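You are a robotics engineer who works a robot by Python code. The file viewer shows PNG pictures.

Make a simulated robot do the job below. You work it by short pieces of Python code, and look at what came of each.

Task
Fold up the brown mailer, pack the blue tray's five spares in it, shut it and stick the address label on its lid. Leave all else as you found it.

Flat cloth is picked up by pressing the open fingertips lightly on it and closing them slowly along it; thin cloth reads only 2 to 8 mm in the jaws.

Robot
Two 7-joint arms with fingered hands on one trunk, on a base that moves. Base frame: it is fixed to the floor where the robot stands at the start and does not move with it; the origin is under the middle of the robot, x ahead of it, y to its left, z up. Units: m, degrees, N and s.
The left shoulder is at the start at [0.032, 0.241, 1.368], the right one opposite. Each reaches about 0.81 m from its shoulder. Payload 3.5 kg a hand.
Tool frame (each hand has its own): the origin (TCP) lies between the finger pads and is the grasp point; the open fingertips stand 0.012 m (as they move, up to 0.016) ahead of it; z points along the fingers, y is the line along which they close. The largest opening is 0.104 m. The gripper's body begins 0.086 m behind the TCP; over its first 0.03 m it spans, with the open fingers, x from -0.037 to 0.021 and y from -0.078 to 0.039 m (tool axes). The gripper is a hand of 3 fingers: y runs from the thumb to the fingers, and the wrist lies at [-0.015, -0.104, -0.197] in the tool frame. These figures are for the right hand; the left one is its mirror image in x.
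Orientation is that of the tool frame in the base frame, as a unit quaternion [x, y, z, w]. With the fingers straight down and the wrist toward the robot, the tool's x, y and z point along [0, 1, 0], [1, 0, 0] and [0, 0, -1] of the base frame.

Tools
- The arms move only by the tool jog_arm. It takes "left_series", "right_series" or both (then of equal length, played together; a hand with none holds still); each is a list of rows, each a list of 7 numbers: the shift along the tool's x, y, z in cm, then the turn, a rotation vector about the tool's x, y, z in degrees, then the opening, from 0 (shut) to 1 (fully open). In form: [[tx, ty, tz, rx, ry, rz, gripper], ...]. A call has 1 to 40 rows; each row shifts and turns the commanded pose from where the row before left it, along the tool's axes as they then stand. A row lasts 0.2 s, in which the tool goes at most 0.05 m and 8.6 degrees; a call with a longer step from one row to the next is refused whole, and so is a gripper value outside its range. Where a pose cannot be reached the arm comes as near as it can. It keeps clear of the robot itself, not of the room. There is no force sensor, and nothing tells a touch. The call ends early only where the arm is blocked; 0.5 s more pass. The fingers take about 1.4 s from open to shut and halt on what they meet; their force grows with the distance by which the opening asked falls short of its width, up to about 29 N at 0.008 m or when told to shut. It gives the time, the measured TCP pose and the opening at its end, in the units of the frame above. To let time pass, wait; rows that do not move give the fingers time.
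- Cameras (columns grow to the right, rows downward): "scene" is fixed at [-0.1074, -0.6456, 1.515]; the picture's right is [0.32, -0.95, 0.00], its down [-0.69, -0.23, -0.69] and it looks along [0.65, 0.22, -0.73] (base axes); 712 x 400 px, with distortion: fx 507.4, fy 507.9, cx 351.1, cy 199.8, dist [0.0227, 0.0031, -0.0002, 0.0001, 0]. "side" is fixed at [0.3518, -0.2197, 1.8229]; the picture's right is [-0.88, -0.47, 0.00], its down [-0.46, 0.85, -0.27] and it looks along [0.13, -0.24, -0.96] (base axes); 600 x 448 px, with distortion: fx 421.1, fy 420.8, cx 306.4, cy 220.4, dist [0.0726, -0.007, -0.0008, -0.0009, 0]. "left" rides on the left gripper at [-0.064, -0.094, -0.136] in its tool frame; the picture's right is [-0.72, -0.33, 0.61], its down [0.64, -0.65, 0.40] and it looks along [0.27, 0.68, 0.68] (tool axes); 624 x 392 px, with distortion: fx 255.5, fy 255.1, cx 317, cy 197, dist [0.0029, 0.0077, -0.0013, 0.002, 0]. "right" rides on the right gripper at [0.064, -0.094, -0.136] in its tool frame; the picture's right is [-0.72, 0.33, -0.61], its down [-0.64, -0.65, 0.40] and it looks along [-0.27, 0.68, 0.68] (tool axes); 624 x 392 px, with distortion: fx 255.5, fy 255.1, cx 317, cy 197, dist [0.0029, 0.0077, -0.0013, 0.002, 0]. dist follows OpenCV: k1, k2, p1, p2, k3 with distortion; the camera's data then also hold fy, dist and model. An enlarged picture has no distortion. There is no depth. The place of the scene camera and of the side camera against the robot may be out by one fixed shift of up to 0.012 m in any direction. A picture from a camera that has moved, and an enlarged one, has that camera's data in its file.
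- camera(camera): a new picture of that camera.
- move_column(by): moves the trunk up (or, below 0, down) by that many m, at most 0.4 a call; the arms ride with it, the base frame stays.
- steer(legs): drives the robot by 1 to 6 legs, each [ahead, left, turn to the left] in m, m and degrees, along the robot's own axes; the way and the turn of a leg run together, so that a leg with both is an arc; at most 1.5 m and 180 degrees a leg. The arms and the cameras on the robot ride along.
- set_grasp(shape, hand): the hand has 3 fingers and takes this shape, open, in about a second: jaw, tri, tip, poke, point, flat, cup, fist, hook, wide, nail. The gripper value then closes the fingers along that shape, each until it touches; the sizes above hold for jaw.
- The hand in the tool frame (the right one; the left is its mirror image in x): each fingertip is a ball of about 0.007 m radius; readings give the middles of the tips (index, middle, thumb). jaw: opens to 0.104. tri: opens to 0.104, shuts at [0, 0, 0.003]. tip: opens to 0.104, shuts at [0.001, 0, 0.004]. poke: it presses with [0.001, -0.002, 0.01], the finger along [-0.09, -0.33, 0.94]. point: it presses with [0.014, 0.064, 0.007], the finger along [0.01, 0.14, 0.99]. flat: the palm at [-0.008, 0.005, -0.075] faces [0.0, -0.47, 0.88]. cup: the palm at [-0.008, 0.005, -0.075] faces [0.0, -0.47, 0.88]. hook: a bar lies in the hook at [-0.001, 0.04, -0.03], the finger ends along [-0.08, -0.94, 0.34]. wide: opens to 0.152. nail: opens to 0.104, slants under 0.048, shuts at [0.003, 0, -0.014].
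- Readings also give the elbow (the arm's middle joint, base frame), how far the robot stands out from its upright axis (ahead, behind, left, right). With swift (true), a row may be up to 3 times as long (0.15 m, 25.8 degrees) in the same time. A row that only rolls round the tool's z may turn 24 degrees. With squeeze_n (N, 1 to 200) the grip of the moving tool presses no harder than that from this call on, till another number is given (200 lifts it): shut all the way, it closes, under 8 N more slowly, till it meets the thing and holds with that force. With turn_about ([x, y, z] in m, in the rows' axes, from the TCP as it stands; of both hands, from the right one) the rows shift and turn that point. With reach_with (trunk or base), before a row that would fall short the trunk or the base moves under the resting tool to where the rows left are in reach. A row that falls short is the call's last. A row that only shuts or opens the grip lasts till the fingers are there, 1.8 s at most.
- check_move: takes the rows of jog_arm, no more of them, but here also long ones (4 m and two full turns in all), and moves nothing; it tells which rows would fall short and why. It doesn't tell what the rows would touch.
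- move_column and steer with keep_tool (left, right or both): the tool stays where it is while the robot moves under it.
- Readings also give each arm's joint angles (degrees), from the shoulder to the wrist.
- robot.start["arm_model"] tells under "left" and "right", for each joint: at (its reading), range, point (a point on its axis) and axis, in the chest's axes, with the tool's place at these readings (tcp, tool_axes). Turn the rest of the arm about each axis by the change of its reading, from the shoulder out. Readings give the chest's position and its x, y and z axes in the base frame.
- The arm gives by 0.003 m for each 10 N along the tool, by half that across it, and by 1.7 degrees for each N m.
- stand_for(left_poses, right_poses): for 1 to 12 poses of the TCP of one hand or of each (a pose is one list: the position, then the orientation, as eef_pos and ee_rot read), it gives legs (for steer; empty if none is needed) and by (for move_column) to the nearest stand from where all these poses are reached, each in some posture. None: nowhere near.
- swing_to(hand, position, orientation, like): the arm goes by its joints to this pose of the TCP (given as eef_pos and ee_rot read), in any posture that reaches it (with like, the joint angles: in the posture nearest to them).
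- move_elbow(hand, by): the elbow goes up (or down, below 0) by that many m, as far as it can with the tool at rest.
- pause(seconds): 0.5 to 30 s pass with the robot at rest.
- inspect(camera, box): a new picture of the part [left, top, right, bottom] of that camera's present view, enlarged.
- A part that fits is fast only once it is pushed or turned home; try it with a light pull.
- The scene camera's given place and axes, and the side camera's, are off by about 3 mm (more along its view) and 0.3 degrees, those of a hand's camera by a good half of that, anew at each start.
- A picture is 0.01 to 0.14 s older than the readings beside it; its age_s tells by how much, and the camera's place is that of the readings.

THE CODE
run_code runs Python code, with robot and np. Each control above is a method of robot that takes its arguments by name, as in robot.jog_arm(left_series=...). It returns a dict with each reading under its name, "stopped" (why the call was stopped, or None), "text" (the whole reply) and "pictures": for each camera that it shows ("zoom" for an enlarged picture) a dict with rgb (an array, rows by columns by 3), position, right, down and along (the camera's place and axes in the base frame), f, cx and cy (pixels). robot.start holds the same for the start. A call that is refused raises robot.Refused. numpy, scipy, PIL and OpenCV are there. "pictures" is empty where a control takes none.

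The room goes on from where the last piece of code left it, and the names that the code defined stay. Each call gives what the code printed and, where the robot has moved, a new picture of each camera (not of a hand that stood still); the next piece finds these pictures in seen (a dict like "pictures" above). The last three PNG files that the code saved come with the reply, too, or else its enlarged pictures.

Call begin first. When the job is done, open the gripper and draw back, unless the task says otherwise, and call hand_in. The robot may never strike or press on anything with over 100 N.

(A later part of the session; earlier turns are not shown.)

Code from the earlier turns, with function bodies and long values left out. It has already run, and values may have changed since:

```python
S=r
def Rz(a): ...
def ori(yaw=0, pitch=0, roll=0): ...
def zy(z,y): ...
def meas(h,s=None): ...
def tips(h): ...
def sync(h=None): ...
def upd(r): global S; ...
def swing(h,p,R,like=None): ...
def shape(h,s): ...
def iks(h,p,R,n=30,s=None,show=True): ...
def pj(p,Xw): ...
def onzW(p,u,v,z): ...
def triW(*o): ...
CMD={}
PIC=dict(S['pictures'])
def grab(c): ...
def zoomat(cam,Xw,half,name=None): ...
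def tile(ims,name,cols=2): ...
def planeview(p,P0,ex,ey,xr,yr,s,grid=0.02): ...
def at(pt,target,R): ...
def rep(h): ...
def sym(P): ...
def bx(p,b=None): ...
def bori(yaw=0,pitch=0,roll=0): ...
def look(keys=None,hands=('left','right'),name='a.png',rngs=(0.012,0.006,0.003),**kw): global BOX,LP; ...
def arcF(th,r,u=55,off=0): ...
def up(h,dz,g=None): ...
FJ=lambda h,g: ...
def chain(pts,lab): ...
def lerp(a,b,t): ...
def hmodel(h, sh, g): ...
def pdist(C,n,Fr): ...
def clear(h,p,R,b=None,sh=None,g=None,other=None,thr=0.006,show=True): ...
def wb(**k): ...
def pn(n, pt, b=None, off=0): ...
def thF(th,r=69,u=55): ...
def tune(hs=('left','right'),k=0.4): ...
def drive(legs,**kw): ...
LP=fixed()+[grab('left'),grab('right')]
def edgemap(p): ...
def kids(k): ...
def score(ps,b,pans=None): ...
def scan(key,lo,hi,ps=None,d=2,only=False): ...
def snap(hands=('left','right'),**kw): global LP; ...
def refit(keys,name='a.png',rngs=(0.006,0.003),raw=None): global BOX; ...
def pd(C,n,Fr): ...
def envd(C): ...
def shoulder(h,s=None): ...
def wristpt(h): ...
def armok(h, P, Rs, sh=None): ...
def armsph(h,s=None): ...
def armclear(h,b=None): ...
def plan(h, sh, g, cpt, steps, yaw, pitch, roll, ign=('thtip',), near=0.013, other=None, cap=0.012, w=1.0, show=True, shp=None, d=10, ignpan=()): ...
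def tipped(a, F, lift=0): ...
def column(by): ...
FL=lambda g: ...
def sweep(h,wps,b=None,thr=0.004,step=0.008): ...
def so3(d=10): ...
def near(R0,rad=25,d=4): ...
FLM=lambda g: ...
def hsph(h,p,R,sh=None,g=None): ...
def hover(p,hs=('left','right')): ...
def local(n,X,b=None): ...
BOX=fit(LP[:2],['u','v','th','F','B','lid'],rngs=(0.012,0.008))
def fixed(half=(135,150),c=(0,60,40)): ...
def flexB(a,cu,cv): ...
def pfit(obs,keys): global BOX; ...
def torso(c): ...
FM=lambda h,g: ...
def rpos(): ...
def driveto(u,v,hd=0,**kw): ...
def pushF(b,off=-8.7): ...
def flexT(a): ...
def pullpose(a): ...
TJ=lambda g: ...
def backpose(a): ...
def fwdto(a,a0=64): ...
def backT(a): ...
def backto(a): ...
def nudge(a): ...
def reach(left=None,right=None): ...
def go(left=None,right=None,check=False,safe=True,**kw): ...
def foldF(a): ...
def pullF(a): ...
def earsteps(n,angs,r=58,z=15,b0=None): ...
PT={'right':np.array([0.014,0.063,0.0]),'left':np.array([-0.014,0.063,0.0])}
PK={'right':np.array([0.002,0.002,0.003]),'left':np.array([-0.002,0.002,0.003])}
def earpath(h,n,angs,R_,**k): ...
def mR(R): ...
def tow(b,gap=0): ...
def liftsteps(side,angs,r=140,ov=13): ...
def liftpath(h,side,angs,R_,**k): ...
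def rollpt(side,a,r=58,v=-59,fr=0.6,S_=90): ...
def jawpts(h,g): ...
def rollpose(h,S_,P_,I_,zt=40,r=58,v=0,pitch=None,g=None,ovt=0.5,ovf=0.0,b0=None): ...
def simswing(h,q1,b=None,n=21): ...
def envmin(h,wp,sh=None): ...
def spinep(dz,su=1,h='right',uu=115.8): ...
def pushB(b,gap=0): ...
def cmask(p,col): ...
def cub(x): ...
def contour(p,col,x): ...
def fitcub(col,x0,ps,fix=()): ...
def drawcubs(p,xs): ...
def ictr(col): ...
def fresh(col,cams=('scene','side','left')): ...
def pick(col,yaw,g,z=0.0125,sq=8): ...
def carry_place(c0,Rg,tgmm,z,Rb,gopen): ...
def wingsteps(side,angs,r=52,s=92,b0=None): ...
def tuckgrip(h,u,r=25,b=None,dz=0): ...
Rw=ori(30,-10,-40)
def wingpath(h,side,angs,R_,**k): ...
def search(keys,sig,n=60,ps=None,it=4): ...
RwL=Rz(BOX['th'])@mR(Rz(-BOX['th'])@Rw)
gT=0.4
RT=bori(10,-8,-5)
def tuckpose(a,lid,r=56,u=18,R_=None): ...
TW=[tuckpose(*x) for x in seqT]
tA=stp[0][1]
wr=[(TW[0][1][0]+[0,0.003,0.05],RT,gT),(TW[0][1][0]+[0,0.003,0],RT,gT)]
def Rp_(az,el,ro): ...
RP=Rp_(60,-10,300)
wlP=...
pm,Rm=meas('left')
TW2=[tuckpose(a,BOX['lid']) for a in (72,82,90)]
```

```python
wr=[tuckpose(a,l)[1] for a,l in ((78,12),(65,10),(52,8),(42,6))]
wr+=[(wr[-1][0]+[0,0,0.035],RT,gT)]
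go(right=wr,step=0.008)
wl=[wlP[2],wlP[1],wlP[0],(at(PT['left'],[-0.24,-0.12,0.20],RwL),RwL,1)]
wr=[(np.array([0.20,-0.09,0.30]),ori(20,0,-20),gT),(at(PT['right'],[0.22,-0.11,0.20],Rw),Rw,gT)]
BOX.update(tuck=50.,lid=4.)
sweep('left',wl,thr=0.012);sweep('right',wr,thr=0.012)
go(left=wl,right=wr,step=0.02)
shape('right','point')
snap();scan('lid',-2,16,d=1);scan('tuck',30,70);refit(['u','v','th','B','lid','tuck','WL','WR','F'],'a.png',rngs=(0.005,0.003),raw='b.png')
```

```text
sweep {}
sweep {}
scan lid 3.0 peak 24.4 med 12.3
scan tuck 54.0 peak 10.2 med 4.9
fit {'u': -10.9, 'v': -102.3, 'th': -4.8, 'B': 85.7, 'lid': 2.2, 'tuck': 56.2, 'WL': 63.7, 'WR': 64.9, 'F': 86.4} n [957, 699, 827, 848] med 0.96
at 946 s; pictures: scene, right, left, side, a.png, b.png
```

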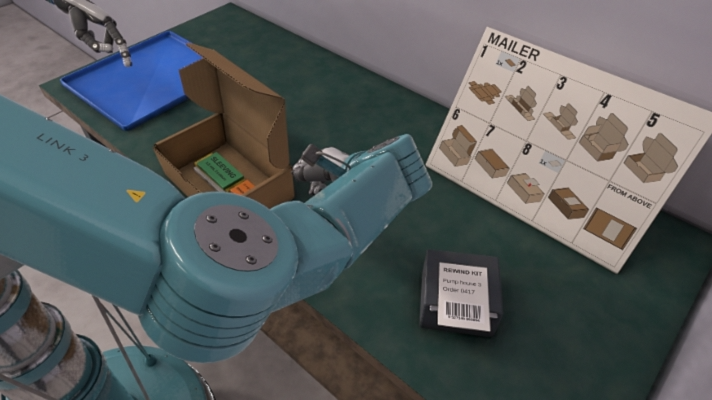

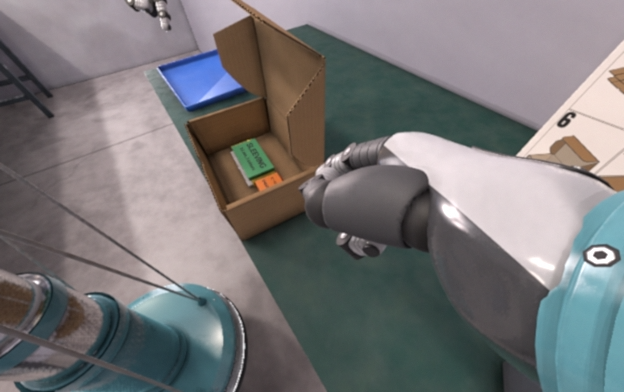

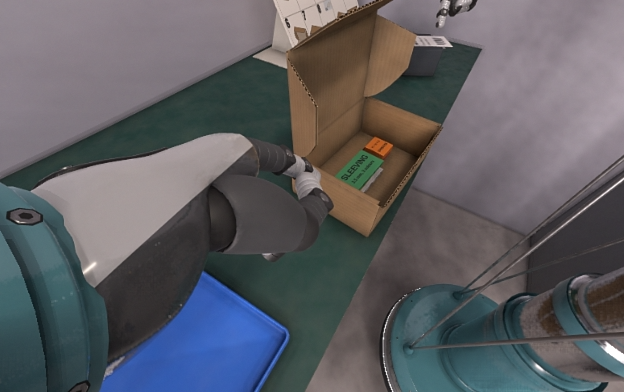

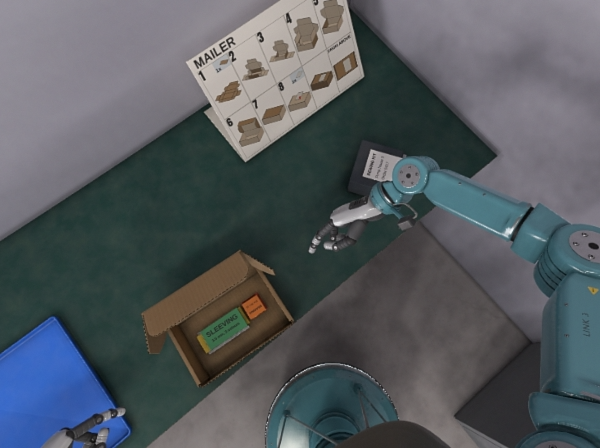

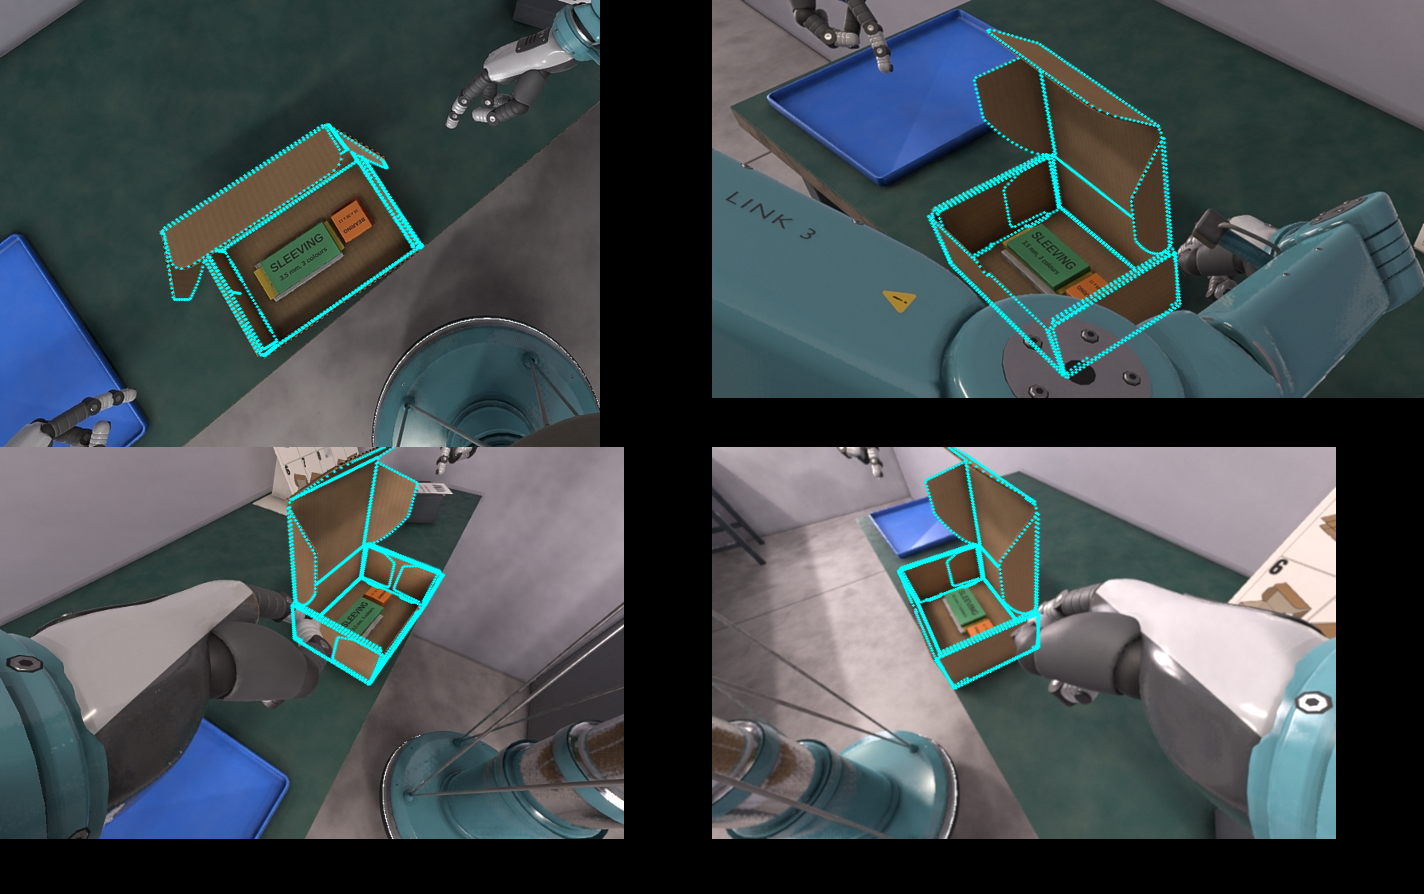

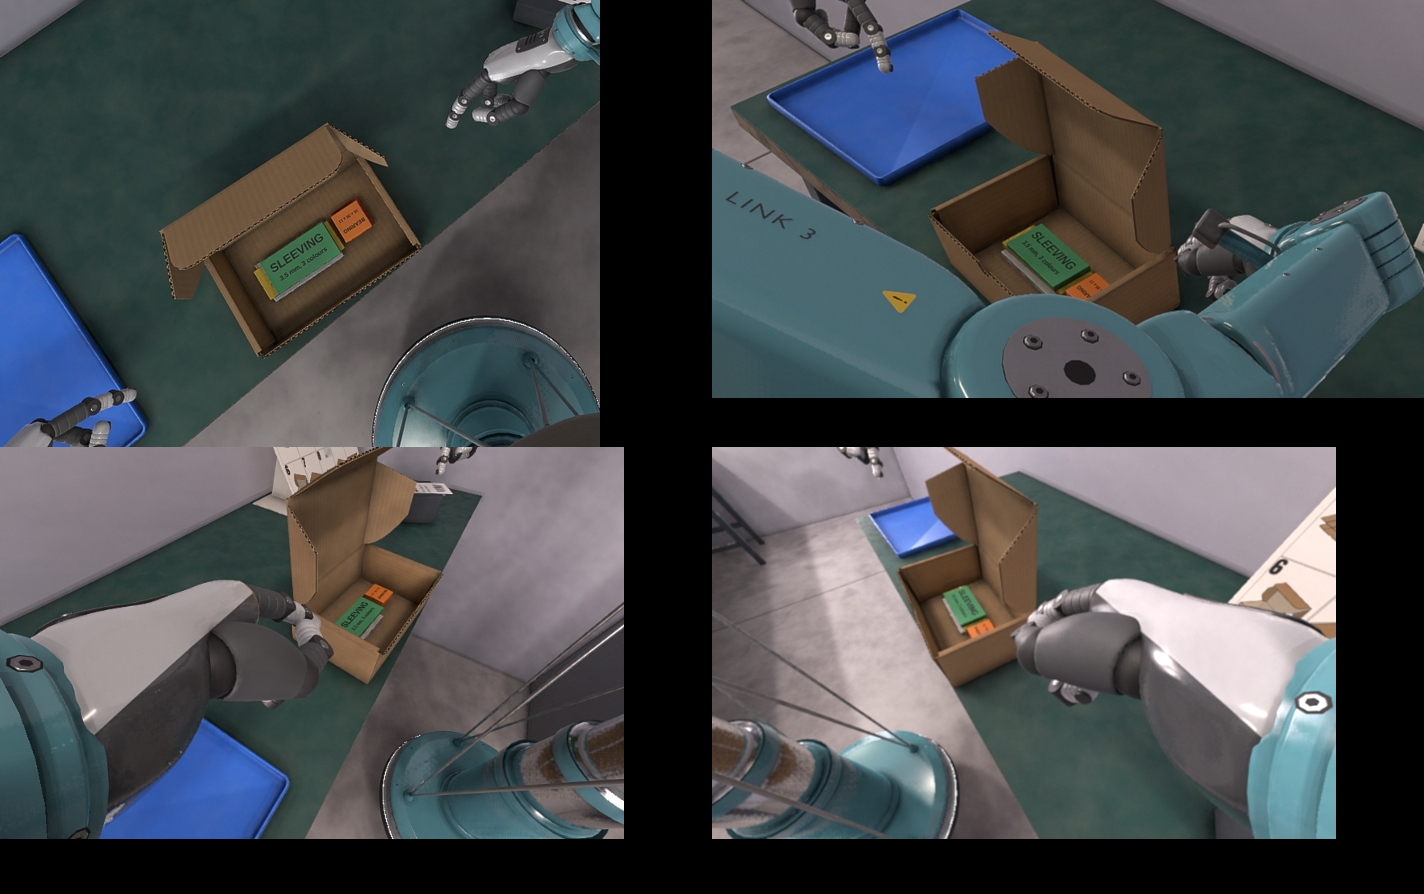

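```python
def gsteps(side,seq,r=27,s=108):
    su=1 if side=='R' else -1;out=[]
    for w,l,B_ in seq:
        b=wb(WL=w,WR=w,lid=l,B=B_);out.append((b,pn('W'+side,(su*(109.3+r),157+s),b,-8.0)))
    return out
B0_=BOX['B'];l0_=BOX['lid']
seqG=[(50,l0_,B0_),(65,l0_,B0_),(80,l0_+1,B0_),(96,l0_+2,B0_),(96,12,B0_+1),(96,20,B0_+2),(96,30,88),(96,40,88),(96,50,88)]
RgR=bori(35,0,-40);RgL=bori(-35,0,40)
pR=plan('right','point',1,PT['right'],gsteps('R',seqG),Rs=np.array([RgR]))
pL=plan('left','point',1,PT['left'],gsteps('L',seqG),Rs=np.array([RgL]),show=False)
wr=[(pR[0][0]+[0.03,0,0.01],RgR,1)]+[(p,R_,1) for p,R_ in pR];wl=[(pL[0][0]+[-0.03,0,0.01],RgL,1)]+[(p,R_,1) for p,R_ in pL]
sweep('right',wr[:2],thr=0.005);sweep('left',wl[:2],thr=0.005)
go(left=wl,right=wr,check=True,step=0.045,astep=8.4)
```

```text
[-0.56 -0.32 -0.77 -0.5   0.86  0.  ] viol 0.0 arm 30 [127. -43. 189.] [('WR', 'ixtip', -0.5)]
[-0.56 -0.32 -0.77 -0.5   0.86  0.  ] viol 0.0 arm 30 [122. -48. 190.] [('WR', 'ixtip', -0.5)]
[-0.56 -0.32 -0.77 -0.5   0.86  0.  ] viol 0.0 arm 30 [116. -53. 189.] [('WR', 'ixtip', -0.5)]
[-0.56 -0.32 -0.77 -0.5   0.86  0.  ] viol 0.0 arm 30 [108. -57. 189.] [('WR', 'ixtip', -0.5)]
[-0.56 -0.32 -0.77 -0.5   0.86  0.  ] viol 0.0 arm 30 [106. -75. 184.] [('WR', 'ixtip', -0.5)]
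[-0.56 -0.32 -0.77 -0.5   0.86  0.  ] viol 0.0 arm 30 [105. -91. 176.] [('WR', 'ixtip', -0.5)]
[-0.56 -0.32 -0.77 -0.5   0.86  0.  ] viol 0.0 arm 30 [ 104. -108.  163.] [('WR', 'ixtip', -0.5)]
[-0.56 -0.32 -0.77 -0.5   0.86  0.  ] viol 0.0 arm 30 [ 102. -121.  149.] [('WR', 'ixtip', -0.5)]
[-0.56 -0.32 -0.77 -0.5   0.86  0.  ] viol 0.0 arm 30 [ 102. -131.  133.] [('WR', 'ixtip', -0.5)]
sweep {}
sweep {}
['every row is in reach']
at 946 s; pictures: scene, side
```

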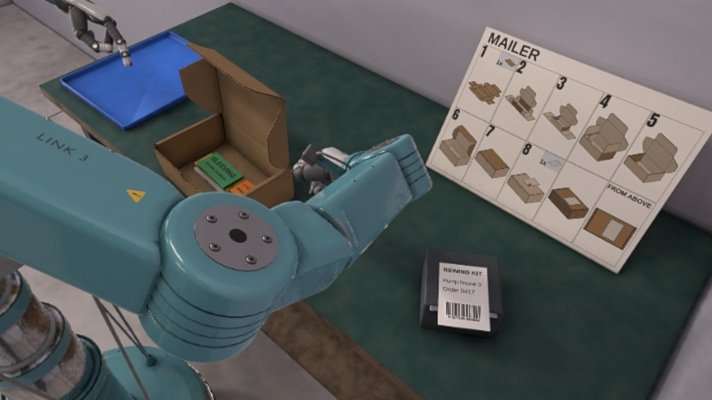

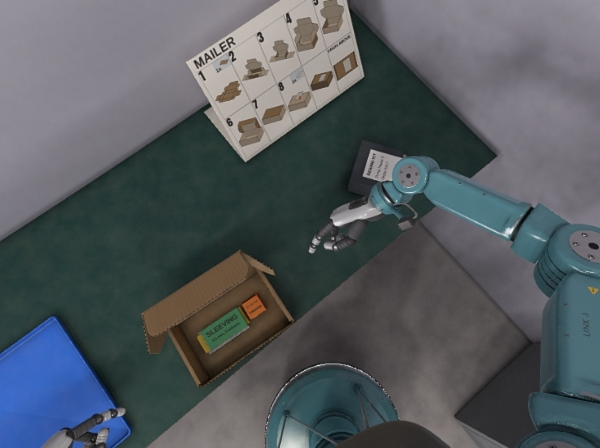

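```python
upd(robot.move_elbow(hand='right',by=-0.15));sync('right')
go(left=wl[:1],right=wr[:1],step=0.02)
go(left=wl[1:2],right=wr[1:2],step=0.01);tune('left');tune('right');rep('left');rep('right')
go(left=[w+(2,) for w in wl[2:5]],right=[w+(2,) for w in wr[2:5]]);rep('left');rep('right')
BOX.update(WL=92.,WR=92.,lid=4.);snap();scan('WL',75,110);scan('WR',75,110);refit(['u','v','th','B','lid','tuck','WL','WR'],'a.png',rngs=(0.005,0.003))
```

```text
left err [ 0.9 -0.1  0.8] rot [-0.  -0.2  0.1] tips [[-135.7, -20.3, 189.9], [-223.9, -39.3, 218.8], [-167.5, -35.2, 213.5]] w 0.0
right err [-0.2 -0.2  1.7] rot [ 0.  -0.2  0.1] tips [[126.6, -42.9, 192.2], [209.5, -74.7, 220.4], [155.5, -63.1, 215.4]] w 0.0
left err [-1.7  0.   0.7] rot [-0.3  0.2  0.3] tips [[-122.9, -37.8, 187.2], [-209.8, -56.5, 217.9], [-153.5, -52.2, 212.2]] w 0.096
right err [-0.5 -0.5  1.3] rot [-0.1 -0.4 -0.2] tips [[109.8, -58.3, 188.8], [189.9, -89.4, 218.6], [135.9, -77.5, 213.5]] w 0.096
scan WL 95.0 peak 4.7 med 3.5
scan WR 95.0 peak 5.4 med 4.8
fit {'u': -11.1, 'v': -103.0, 'th': -5.1, 'B': 85.3, 'lid': 7.0, 'tuck': 53.0, 'WL': 96.1, 'WR': 97.0} n [701, 385, 705, 738] med 0.97
at 953 s; pictures: scene, right, left, side, a.png
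```

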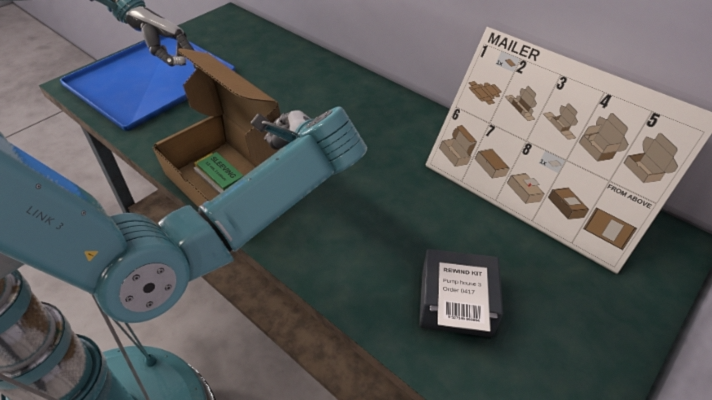

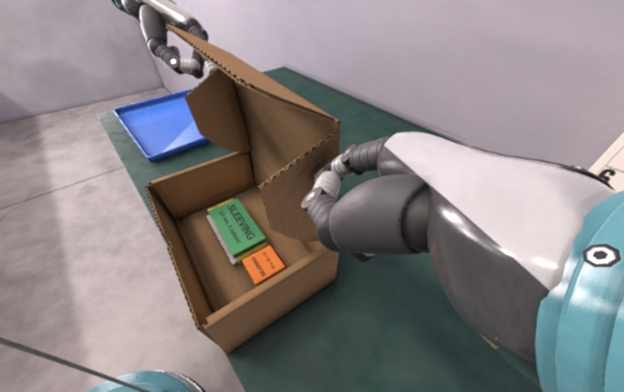

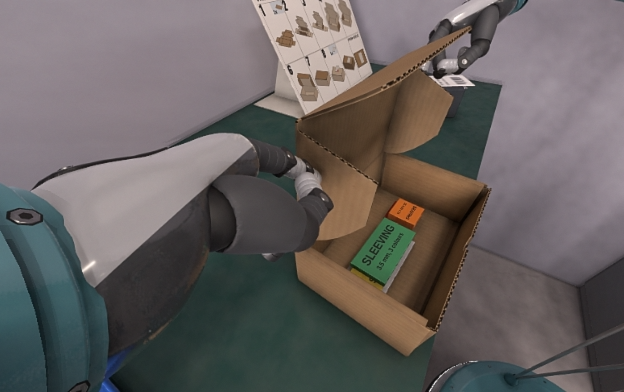

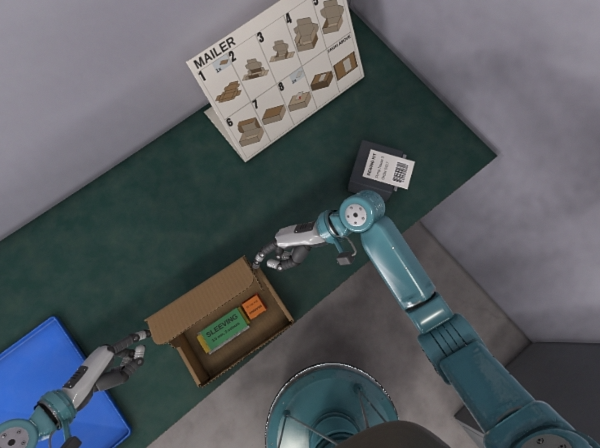

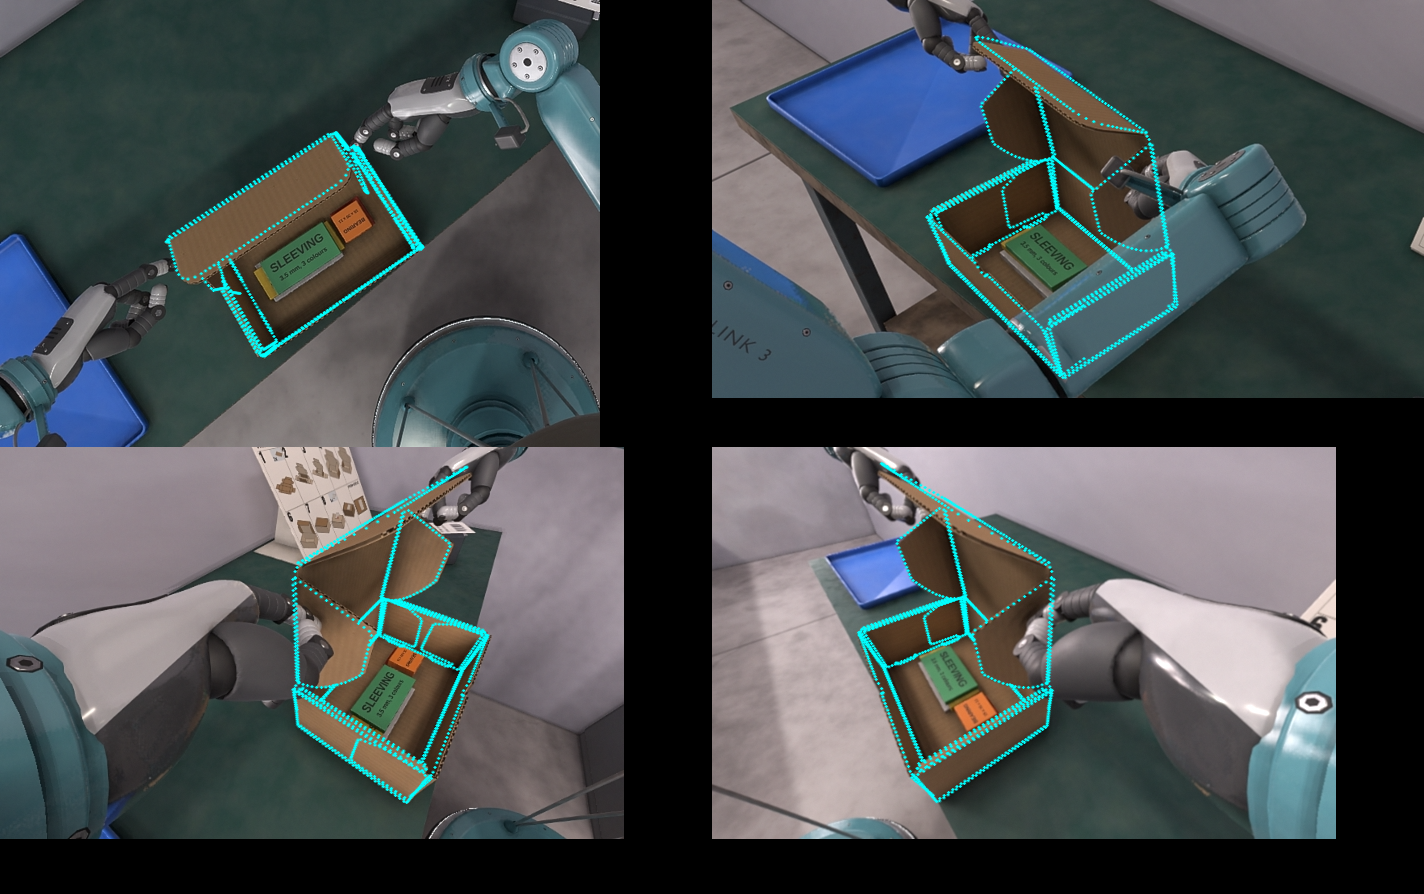

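```python
import time,inspect as _i
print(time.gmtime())
print(BOX)
print(rep() if 'rep' in globals() else '')
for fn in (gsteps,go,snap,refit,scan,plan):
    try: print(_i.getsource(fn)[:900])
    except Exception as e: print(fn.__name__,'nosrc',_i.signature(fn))
print(seqG)
snap()
```

```text
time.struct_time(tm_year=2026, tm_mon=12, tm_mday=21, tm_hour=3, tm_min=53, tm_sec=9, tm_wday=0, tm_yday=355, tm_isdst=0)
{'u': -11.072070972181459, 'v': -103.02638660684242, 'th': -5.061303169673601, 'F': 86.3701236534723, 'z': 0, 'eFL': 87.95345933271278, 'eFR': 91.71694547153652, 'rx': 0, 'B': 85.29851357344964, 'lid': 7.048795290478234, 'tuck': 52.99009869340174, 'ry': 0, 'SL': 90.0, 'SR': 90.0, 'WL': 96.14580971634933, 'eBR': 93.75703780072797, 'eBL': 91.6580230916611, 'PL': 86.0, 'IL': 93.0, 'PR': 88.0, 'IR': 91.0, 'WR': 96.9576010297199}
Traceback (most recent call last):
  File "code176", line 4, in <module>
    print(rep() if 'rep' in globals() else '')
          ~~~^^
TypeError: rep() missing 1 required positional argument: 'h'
at 953 s; pictures: none, as the robot has not moved
```

```python
print(rep('left'),rep('right'))
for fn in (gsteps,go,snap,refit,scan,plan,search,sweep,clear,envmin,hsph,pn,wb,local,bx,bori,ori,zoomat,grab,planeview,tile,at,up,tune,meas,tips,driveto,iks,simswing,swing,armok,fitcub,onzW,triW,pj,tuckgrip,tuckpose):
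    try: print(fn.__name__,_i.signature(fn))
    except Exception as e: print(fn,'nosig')
print(seqG)
print(list(PIC.keys()),list(LP.keys()) if hasattr(LP,'keys') else LP)
snap()
from PIL import Image
ims=[grab(c) for c in ('scene','side','left','right')]
print([type(i) for i in ims])
```

```text
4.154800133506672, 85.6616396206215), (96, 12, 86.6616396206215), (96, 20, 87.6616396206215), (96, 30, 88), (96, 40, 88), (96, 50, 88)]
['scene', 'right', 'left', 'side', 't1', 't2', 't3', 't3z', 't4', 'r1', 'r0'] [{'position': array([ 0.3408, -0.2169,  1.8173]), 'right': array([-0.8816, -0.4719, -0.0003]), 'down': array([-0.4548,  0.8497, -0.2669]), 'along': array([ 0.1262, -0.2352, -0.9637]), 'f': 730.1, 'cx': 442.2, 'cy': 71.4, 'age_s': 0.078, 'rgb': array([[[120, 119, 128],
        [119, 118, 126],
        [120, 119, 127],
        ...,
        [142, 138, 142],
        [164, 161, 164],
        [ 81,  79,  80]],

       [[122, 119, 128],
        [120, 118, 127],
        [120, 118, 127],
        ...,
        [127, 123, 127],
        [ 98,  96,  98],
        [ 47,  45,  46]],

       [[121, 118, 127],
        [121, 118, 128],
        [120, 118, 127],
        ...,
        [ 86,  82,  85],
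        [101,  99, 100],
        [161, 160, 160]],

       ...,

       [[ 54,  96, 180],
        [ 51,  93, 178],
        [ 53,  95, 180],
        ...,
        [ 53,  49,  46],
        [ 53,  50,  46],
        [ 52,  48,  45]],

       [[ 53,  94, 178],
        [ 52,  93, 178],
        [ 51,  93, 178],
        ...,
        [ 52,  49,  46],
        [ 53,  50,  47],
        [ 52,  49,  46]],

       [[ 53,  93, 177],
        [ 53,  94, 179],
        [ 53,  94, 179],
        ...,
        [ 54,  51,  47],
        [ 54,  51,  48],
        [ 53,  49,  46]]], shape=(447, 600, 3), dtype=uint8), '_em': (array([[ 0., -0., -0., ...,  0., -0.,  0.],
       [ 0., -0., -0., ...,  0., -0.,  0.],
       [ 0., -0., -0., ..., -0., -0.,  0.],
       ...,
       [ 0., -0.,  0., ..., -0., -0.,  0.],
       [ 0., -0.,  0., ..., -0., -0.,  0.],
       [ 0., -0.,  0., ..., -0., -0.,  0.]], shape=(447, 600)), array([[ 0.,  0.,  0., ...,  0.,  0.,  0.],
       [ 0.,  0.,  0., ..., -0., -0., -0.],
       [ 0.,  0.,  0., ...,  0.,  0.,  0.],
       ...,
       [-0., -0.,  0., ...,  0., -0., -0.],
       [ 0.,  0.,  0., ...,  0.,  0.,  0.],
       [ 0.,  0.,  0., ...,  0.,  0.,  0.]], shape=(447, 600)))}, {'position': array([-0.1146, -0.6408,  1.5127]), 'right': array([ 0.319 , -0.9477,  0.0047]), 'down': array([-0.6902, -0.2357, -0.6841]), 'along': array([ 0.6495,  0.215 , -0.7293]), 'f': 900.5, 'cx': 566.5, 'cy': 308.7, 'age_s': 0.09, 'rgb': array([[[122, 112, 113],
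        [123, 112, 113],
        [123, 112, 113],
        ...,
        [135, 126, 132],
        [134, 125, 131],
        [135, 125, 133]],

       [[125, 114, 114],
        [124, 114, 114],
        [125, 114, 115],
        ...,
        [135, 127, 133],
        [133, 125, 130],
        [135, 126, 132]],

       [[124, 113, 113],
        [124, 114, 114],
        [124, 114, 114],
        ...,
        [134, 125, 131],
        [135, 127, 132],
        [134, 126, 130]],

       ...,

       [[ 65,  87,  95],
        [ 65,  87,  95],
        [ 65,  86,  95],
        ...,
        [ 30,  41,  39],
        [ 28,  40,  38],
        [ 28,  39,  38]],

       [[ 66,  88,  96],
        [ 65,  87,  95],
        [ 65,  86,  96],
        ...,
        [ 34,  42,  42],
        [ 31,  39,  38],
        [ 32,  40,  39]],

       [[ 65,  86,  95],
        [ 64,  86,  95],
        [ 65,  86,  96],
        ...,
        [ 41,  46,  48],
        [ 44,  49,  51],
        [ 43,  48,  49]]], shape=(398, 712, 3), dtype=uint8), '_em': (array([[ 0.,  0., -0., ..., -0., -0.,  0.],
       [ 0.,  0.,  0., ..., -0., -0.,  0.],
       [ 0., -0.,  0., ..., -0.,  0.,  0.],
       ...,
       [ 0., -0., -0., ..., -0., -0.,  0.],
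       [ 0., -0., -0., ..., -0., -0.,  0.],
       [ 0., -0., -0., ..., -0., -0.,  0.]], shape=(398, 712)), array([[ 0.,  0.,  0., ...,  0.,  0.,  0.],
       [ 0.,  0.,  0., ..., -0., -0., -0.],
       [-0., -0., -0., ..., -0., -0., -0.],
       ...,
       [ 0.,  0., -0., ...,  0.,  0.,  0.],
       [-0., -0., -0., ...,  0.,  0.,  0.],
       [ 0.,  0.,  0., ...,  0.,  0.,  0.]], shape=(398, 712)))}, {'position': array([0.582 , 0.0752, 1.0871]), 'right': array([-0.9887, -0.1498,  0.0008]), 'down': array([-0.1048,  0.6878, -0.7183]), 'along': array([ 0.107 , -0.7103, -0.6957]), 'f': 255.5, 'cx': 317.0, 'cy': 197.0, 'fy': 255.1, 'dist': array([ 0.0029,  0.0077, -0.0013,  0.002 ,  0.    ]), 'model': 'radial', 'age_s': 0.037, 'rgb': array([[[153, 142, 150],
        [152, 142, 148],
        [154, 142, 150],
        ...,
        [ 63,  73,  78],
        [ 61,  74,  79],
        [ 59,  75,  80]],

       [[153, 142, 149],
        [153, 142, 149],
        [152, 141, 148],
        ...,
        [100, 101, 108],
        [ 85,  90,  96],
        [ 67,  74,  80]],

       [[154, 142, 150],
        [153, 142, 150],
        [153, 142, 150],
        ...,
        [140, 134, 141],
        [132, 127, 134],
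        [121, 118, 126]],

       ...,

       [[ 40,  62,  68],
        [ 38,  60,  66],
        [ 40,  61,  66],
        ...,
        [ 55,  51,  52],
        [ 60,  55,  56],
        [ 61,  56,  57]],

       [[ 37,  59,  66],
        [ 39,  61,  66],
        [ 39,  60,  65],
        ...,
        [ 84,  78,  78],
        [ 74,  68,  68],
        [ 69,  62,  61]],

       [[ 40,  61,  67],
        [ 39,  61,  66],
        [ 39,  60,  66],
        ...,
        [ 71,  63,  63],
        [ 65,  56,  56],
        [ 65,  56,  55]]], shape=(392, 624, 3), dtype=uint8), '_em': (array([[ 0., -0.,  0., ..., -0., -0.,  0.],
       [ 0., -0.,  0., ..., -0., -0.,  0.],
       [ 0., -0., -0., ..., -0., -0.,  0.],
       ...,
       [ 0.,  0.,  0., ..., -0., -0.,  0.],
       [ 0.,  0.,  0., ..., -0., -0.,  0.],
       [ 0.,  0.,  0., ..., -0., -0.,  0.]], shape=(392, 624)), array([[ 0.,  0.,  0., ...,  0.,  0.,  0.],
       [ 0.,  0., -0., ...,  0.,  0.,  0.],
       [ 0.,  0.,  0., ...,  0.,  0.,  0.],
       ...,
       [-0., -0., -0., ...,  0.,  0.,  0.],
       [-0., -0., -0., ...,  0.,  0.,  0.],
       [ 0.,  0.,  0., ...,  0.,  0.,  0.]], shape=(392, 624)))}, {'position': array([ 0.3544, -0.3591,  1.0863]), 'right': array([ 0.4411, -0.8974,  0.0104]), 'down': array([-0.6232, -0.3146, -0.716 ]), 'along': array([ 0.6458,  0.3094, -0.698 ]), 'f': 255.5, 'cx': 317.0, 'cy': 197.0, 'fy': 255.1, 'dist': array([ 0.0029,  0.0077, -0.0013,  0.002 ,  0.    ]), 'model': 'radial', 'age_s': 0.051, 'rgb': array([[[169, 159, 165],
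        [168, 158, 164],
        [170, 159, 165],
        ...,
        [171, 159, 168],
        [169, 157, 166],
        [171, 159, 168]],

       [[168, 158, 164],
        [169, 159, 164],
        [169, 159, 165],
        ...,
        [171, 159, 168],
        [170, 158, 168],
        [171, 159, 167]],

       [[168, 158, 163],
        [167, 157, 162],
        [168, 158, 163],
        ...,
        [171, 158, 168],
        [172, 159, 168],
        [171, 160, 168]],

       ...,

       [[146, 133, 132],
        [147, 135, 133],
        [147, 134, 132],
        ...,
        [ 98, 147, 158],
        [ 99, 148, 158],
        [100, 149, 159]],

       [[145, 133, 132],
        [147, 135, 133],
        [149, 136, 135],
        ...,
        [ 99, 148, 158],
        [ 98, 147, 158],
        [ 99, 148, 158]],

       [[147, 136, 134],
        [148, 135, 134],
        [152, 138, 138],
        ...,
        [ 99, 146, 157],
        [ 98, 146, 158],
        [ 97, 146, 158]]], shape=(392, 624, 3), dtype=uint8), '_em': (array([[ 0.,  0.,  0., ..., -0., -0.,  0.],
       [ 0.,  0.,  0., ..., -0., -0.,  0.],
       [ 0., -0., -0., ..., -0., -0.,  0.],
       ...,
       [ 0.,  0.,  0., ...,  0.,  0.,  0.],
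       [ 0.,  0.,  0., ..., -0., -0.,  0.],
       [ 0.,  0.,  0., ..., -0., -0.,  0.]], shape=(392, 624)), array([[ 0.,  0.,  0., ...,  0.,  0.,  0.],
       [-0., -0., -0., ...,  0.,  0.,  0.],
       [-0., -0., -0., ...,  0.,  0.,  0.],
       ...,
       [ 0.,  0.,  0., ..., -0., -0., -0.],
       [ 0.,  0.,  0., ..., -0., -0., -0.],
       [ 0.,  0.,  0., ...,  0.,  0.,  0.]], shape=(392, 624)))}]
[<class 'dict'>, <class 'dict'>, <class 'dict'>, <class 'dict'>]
at 953 s; pictures: 1479_zoom.png, 1480_zoom.png
```

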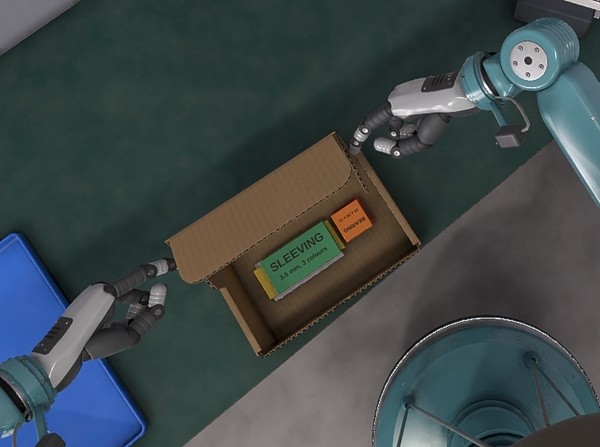

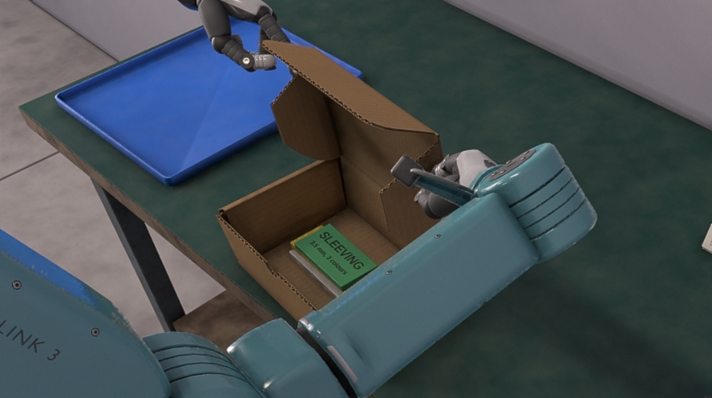

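```python
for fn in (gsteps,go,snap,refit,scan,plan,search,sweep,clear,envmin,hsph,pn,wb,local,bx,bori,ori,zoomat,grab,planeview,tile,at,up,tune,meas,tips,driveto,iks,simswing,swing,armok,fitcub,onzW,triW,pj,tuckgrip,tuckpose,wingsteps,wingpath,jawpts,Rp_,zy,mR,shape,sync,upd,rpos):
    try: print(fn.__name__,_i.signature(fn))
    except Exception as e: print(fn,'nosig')
print(seqG)
for h,w in (('left',wl),('right',wr)):
    for i,x in enumerate(w): print(h,i,np.round(x[0],4),x[2])
    print(np.round(w[4][1],3))
    print('meas',meas(h), tips(h))
print(PT,PK)
```

```text
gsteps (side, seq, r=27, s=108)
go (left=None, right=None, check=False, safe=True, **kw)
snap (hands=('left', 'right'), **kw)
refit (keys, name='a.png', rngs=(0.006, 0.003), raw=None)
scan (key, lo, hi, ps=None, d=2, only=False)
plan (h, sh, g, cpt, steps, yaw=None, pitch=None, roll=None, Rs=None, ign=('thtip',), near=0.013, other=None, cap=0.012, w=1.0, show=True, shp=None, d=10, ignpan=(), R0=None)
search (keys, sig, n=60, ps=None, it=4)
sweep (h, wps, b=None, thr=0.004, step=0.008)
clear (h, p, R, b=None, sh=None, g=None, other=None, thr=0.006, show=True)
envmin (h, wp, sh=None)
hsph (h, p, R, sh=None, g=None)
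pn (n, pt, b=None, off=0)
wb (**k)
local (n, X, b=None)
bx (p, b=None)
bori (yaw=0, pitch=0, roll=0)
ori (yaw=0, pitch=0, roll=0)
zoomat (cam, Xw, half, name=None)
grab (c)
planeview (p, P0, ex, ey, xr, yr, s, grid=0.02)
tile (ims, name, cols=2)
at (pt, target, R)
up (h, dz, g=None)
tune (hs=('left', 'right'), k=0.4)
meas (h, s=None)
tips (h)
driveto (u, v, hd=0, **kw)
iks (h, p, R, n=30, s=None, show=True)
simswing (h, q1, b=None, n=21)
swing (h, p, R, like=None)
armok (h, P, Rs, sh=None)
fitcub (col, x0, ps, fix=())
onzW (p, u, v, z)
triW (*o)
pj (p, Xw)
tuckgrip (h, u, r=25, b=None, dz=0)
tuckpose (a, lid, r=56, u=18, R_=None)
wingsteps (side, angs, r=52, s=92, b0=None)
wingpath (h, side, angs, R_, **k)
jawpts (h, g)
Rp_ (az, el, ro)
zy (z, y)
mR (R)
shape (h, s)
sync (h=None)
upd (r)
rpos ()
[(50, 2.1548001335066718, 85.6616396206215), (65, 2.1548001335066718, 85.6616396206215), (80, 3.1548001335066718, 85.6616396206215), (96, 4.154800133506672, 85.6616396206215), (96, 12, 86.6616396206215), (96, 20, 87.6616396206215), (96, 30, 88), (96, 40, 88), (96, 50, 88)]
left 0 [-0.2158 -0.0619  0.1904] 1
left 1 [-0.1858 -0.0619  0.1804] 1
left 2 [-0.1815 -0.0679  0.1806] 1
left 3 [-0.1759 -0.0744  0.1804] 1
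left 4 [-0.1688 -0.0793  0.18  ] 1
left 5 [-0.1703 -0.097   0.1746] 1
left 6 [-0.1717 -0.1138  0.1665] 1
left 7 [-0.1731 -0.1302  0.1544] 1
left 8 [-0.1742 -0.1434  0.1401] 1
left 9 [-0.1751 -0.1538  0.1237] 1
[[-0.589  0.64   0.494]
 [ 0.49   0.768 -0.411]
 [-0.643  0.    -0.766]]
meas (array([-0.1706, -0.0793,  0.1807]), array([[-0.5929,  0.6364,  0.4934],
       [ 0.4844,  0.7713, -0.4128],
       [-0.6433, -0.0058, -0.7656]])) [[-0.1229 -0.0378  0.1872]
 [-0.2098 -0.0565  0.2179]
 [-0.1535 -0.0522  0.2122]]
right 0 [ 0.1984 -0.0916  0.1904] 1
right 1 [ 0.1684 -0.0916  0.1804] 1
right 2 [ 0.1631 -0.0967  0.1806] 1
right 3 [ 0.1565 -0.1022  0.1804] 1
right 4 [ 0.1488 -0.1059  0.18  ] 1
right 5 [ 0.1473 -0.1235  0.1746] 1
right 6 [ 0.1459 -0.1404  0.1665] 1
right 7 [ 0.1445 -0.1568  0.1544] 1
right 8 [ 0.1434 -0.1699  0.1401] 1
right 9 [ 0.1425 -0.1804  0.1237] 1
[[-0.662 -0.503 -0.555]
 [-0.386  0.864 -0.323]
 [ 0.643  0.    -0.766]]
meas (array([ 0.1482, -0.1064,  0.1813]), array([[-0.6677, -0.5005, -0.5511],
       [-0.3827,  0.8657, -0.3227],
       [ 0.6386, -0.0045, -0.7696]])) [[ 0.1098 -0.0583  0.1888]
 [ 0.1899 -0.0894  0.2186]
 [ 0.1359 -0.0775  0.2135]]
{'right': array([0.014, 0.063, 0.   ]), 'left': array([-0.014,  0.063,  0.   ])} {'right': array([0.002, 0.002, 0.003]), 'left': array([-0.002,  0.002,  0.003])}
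at 953 s; pictures: none, as the robot has not moved
```

```python
go(left=[w+(3,) for w in wl[5:7]], right=[w+(3,) for w in wr[5:7]])
snap()
print(scan('lid',0,35))
refit(['u','v','th','B','lid','tuck','WL','WR'])
print({k:round(float(v),1) for k,v in BOX.items()})
```

```text
scan lid 10.0 peak 26.1 med 9.6
None
fit {'u': -10.7, 'v': -103.4, 'th': -5.2, 'B': 87.9, 'lid': 4.9, 'tuck': 57.5, 'WL': 95.6, 'WR': 96.2} n [765, 465, 754, 828] med 0.92
{'u': -10.7, 'v': -103.4, 'th': -5.2, 'F': 86.4, 'z': 0.0, 'eFL': 88.0, 'eFR': 91.7, 'rx': 0.0, 'B': 87.9, 'lid': 4.9, 'tuck': 57.5, 'ry': 0.0, 'SL': 90.0, 'SR': 90.0, 'WL': 95.6, 'eBR': 93.8, 'eBL': 91.7, 'PL': 86.0, 'IL': 93.0, 'PR': 88.0, 'IR': 91.0, 'WR': 96.2}
at 955 s; pictures: scene, right, left, side, a.png
```

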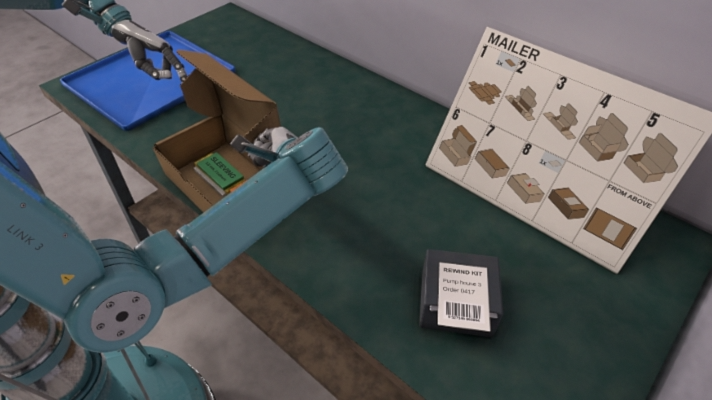

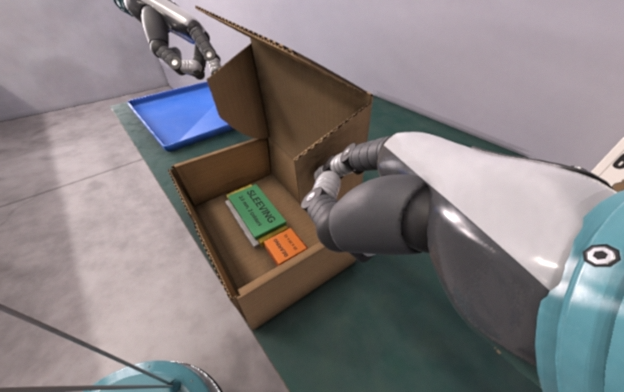

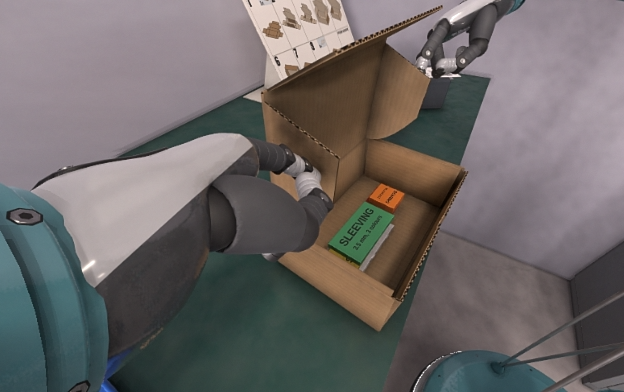

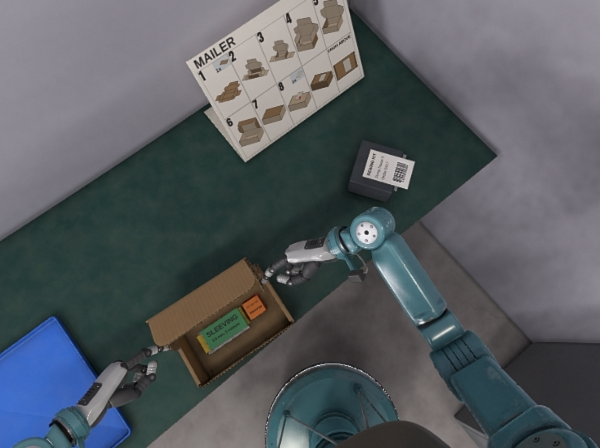

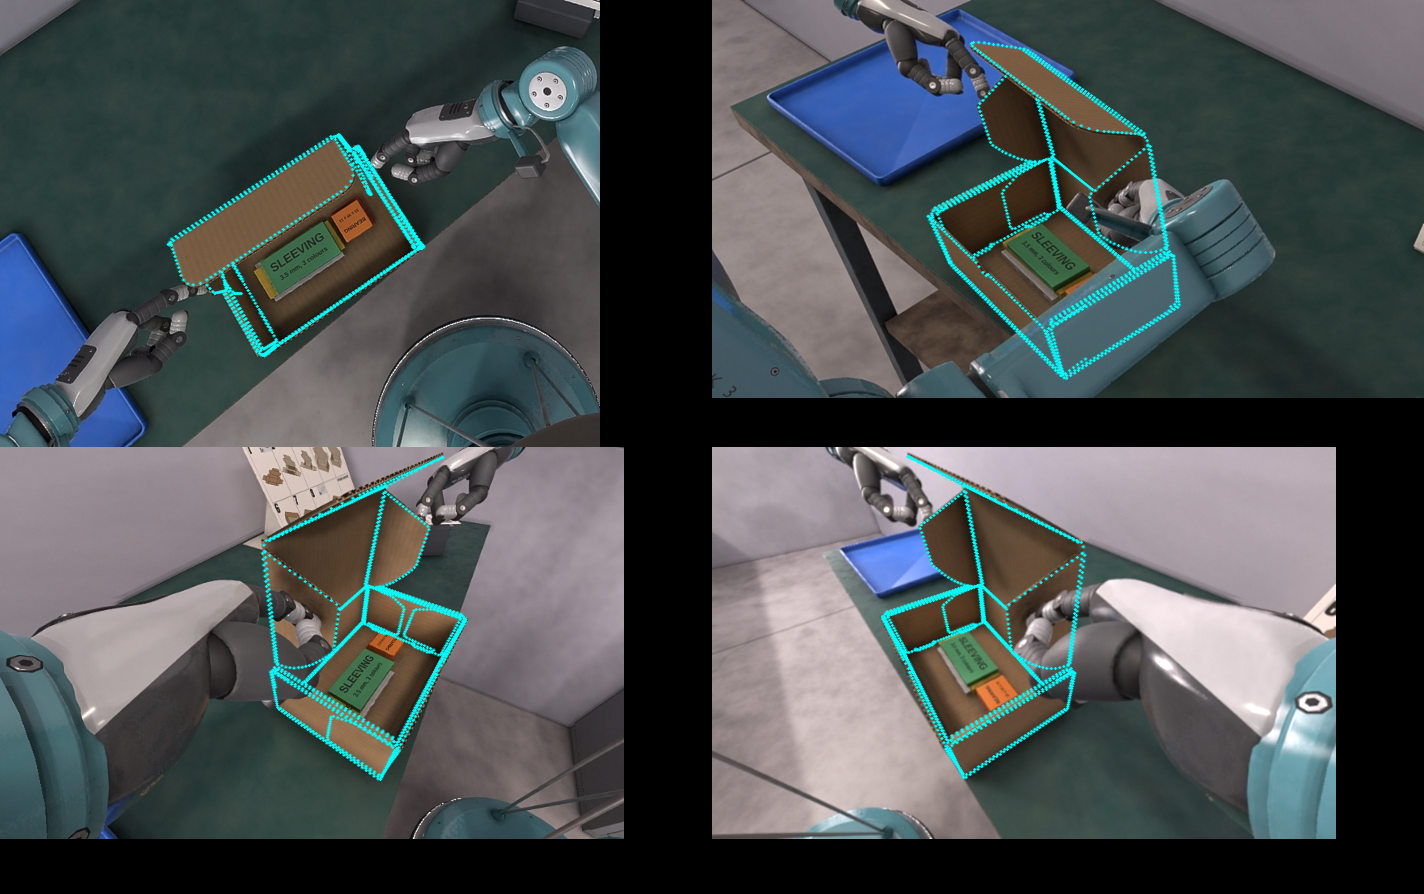

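```python
st=gsteps('R',seqG) if False else None
try:
    s_=gsteps('R',seqG[:2]); print(type(s_),[ (type(x), len(x)) for x in s_]); print(s_[0][0], list(s_[0][1].keys())[:5] if isinstance(s_[0][1],dict) else s_[0][1])
except Exception as e: print('err',e)
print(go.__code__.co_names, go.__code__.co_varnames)
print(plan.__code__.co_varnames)
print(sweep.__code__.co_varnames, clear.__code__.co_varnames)
ex=bx([1000,0,0])-bx([0,0,0]); print(ex)
pl,Rl=CMD['left'][:2] if isinstance(CMD['left'],(tuple,list)) else (None,None)
print(type(CMD['left']), CMD['left'])
```

```text
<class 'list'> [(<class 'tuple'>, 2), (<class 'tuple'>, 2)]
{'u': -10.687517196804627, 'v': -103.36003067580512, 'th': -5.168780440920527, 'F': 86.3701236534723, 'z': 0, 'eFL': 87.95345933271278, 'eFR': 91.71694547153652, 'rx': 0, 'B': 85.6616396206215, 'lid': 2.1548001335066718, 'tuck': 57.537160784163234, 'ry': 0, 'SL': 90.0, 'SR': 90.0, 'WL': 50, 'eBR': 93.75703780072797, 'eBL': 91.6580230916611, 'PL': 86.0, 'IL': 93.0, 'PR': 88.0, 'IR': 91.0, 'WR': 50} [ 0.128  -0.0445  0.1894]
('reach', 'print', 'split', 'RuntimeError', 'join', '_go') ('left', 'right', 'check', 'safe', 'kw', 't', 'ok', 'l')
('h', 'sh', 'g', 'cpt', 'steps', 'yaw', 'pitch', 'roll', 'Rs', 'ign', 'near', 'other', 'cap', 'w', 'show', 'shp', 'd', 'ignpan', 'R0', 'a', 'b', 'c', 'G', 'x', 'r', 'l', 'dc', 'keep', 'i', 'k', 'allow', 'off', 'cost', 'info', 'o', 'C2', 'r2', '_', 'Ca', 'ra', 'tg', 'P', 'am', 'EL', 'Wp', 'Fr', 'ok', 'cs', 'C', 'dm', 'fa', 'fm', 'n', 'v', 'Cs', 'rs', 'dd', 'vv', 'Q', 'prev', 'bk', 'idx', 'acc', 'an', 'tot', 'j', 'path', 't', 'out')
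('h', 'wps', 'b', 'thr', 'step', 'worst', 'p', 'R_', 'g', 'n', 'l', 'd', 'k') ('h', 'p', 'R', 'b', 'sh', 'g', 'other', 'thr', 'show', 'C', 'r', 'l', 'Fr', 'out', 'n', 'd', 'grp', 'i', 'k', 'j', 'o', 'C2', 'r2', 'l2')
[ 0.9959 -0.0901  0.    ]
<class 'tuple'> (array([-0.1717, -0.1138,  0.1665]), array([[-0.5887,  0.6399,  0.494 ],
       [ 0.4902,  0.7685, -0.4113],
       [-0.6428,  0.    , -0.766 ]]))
at 955 s; pictures: none, as the robot has not moved
```

```python
ex=bx([1000,0,0])-bx([0,0,0]); ey=bx([0,1000,0])-bx([0,0,0])
go(left=[(CMD['left'][0]-0.045*ex-0.0*ey,CMD['left'][1],1)], right=[(CMD['right'][0]+0.045*ex,CMD['right'][1],1)])
snap()
print(scan('WL',45,100),scan('WR',45,100))
refit(['u','v','th','B','lid','tuck','WL','WR'])
def pushsteps(sg,d=60,uu=95,zz=40):
    out=[]
    for k in (-25,0,d/2,d):
        b=wb(v=BOX['v']+max(k,0))
        X=pn('F',(sg*uu,-76.4-zz),b,-8.7)+np.array([0,min(k,0)/1000,0])
        out.append((b,X))
    return out
for h,sg in (('left',-1),('right',1)):
    st=pushsteps(sg); print([np.round(s[1],3) for s in st])
    r=plan(h,'point',1,PT[h],st,yaw=(-45,45),pitch=(-10,40),roll=(-50,50))
    print(type(r))
```

```text
scan WL 65.0 peak 4.6 med 3.3
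scan WR 67.0 peak 6.4 med 5.1
None None
fit {'u': -11.1, 'v': -103.5, 'th': -5.2, 'B': 85.8, 'lid': 6.4, 'tuck': 59.0, 'WL': 69.2, 'WR': 68.8} n [694, 592, 737, 776] med 0.97
[array([-0.114, -0.207,  0.04 ]), array([-0.114, -0.182,  0.04 ]), array([-0.114, -0.152,  0.04 ]), array([-0.114, -0.122,  0.04 ])]
[ -5  30 -20] viol 0.0 arm 29 [-114. -207.   40.] []
[ -5  30 -20] viol 0.0 arm 30 [-114. -182.   40.] [('F', 'ixtip', 0.2)]
[ -5  30 -20] viol 0.0 arm 30 [-114. -152.   40.] [('F', 'ixtip', 0.2)]
[ -5  30 -20] viol 0.0 arm 30 [-114. -122.   40.] [('F', 'ixtip', 0.2)]
<class 'list'>
[array([ 0.076, -0.224,  0.04 ]), array([ 0.076, -0.199,  0.04 ]), array([ 0.076, -0.169,  0.04 ]), array([ 0.076, -0.139,  0.04 ])]
[ -5   0 -10] viol 0.0 arm 30 [  76. -224.   40.] []
[ -5   0 -10] viol 0.0 arm 30 [  76. -199.   40.] [('F', 'ixtip', 0.2)]
[ -5   0 -10] viol 0.0 arm 30 [  76. -169.   40.] [('F', 'ixtip', 0.2)]
[ -5   0 -10] viol 0.0 arm 30 [  76. -139.   40.] [('F', 'ixtip', 0.2)]
<class 'list'>
at 956 s; pictures: scene, right, left, side, a.png
```

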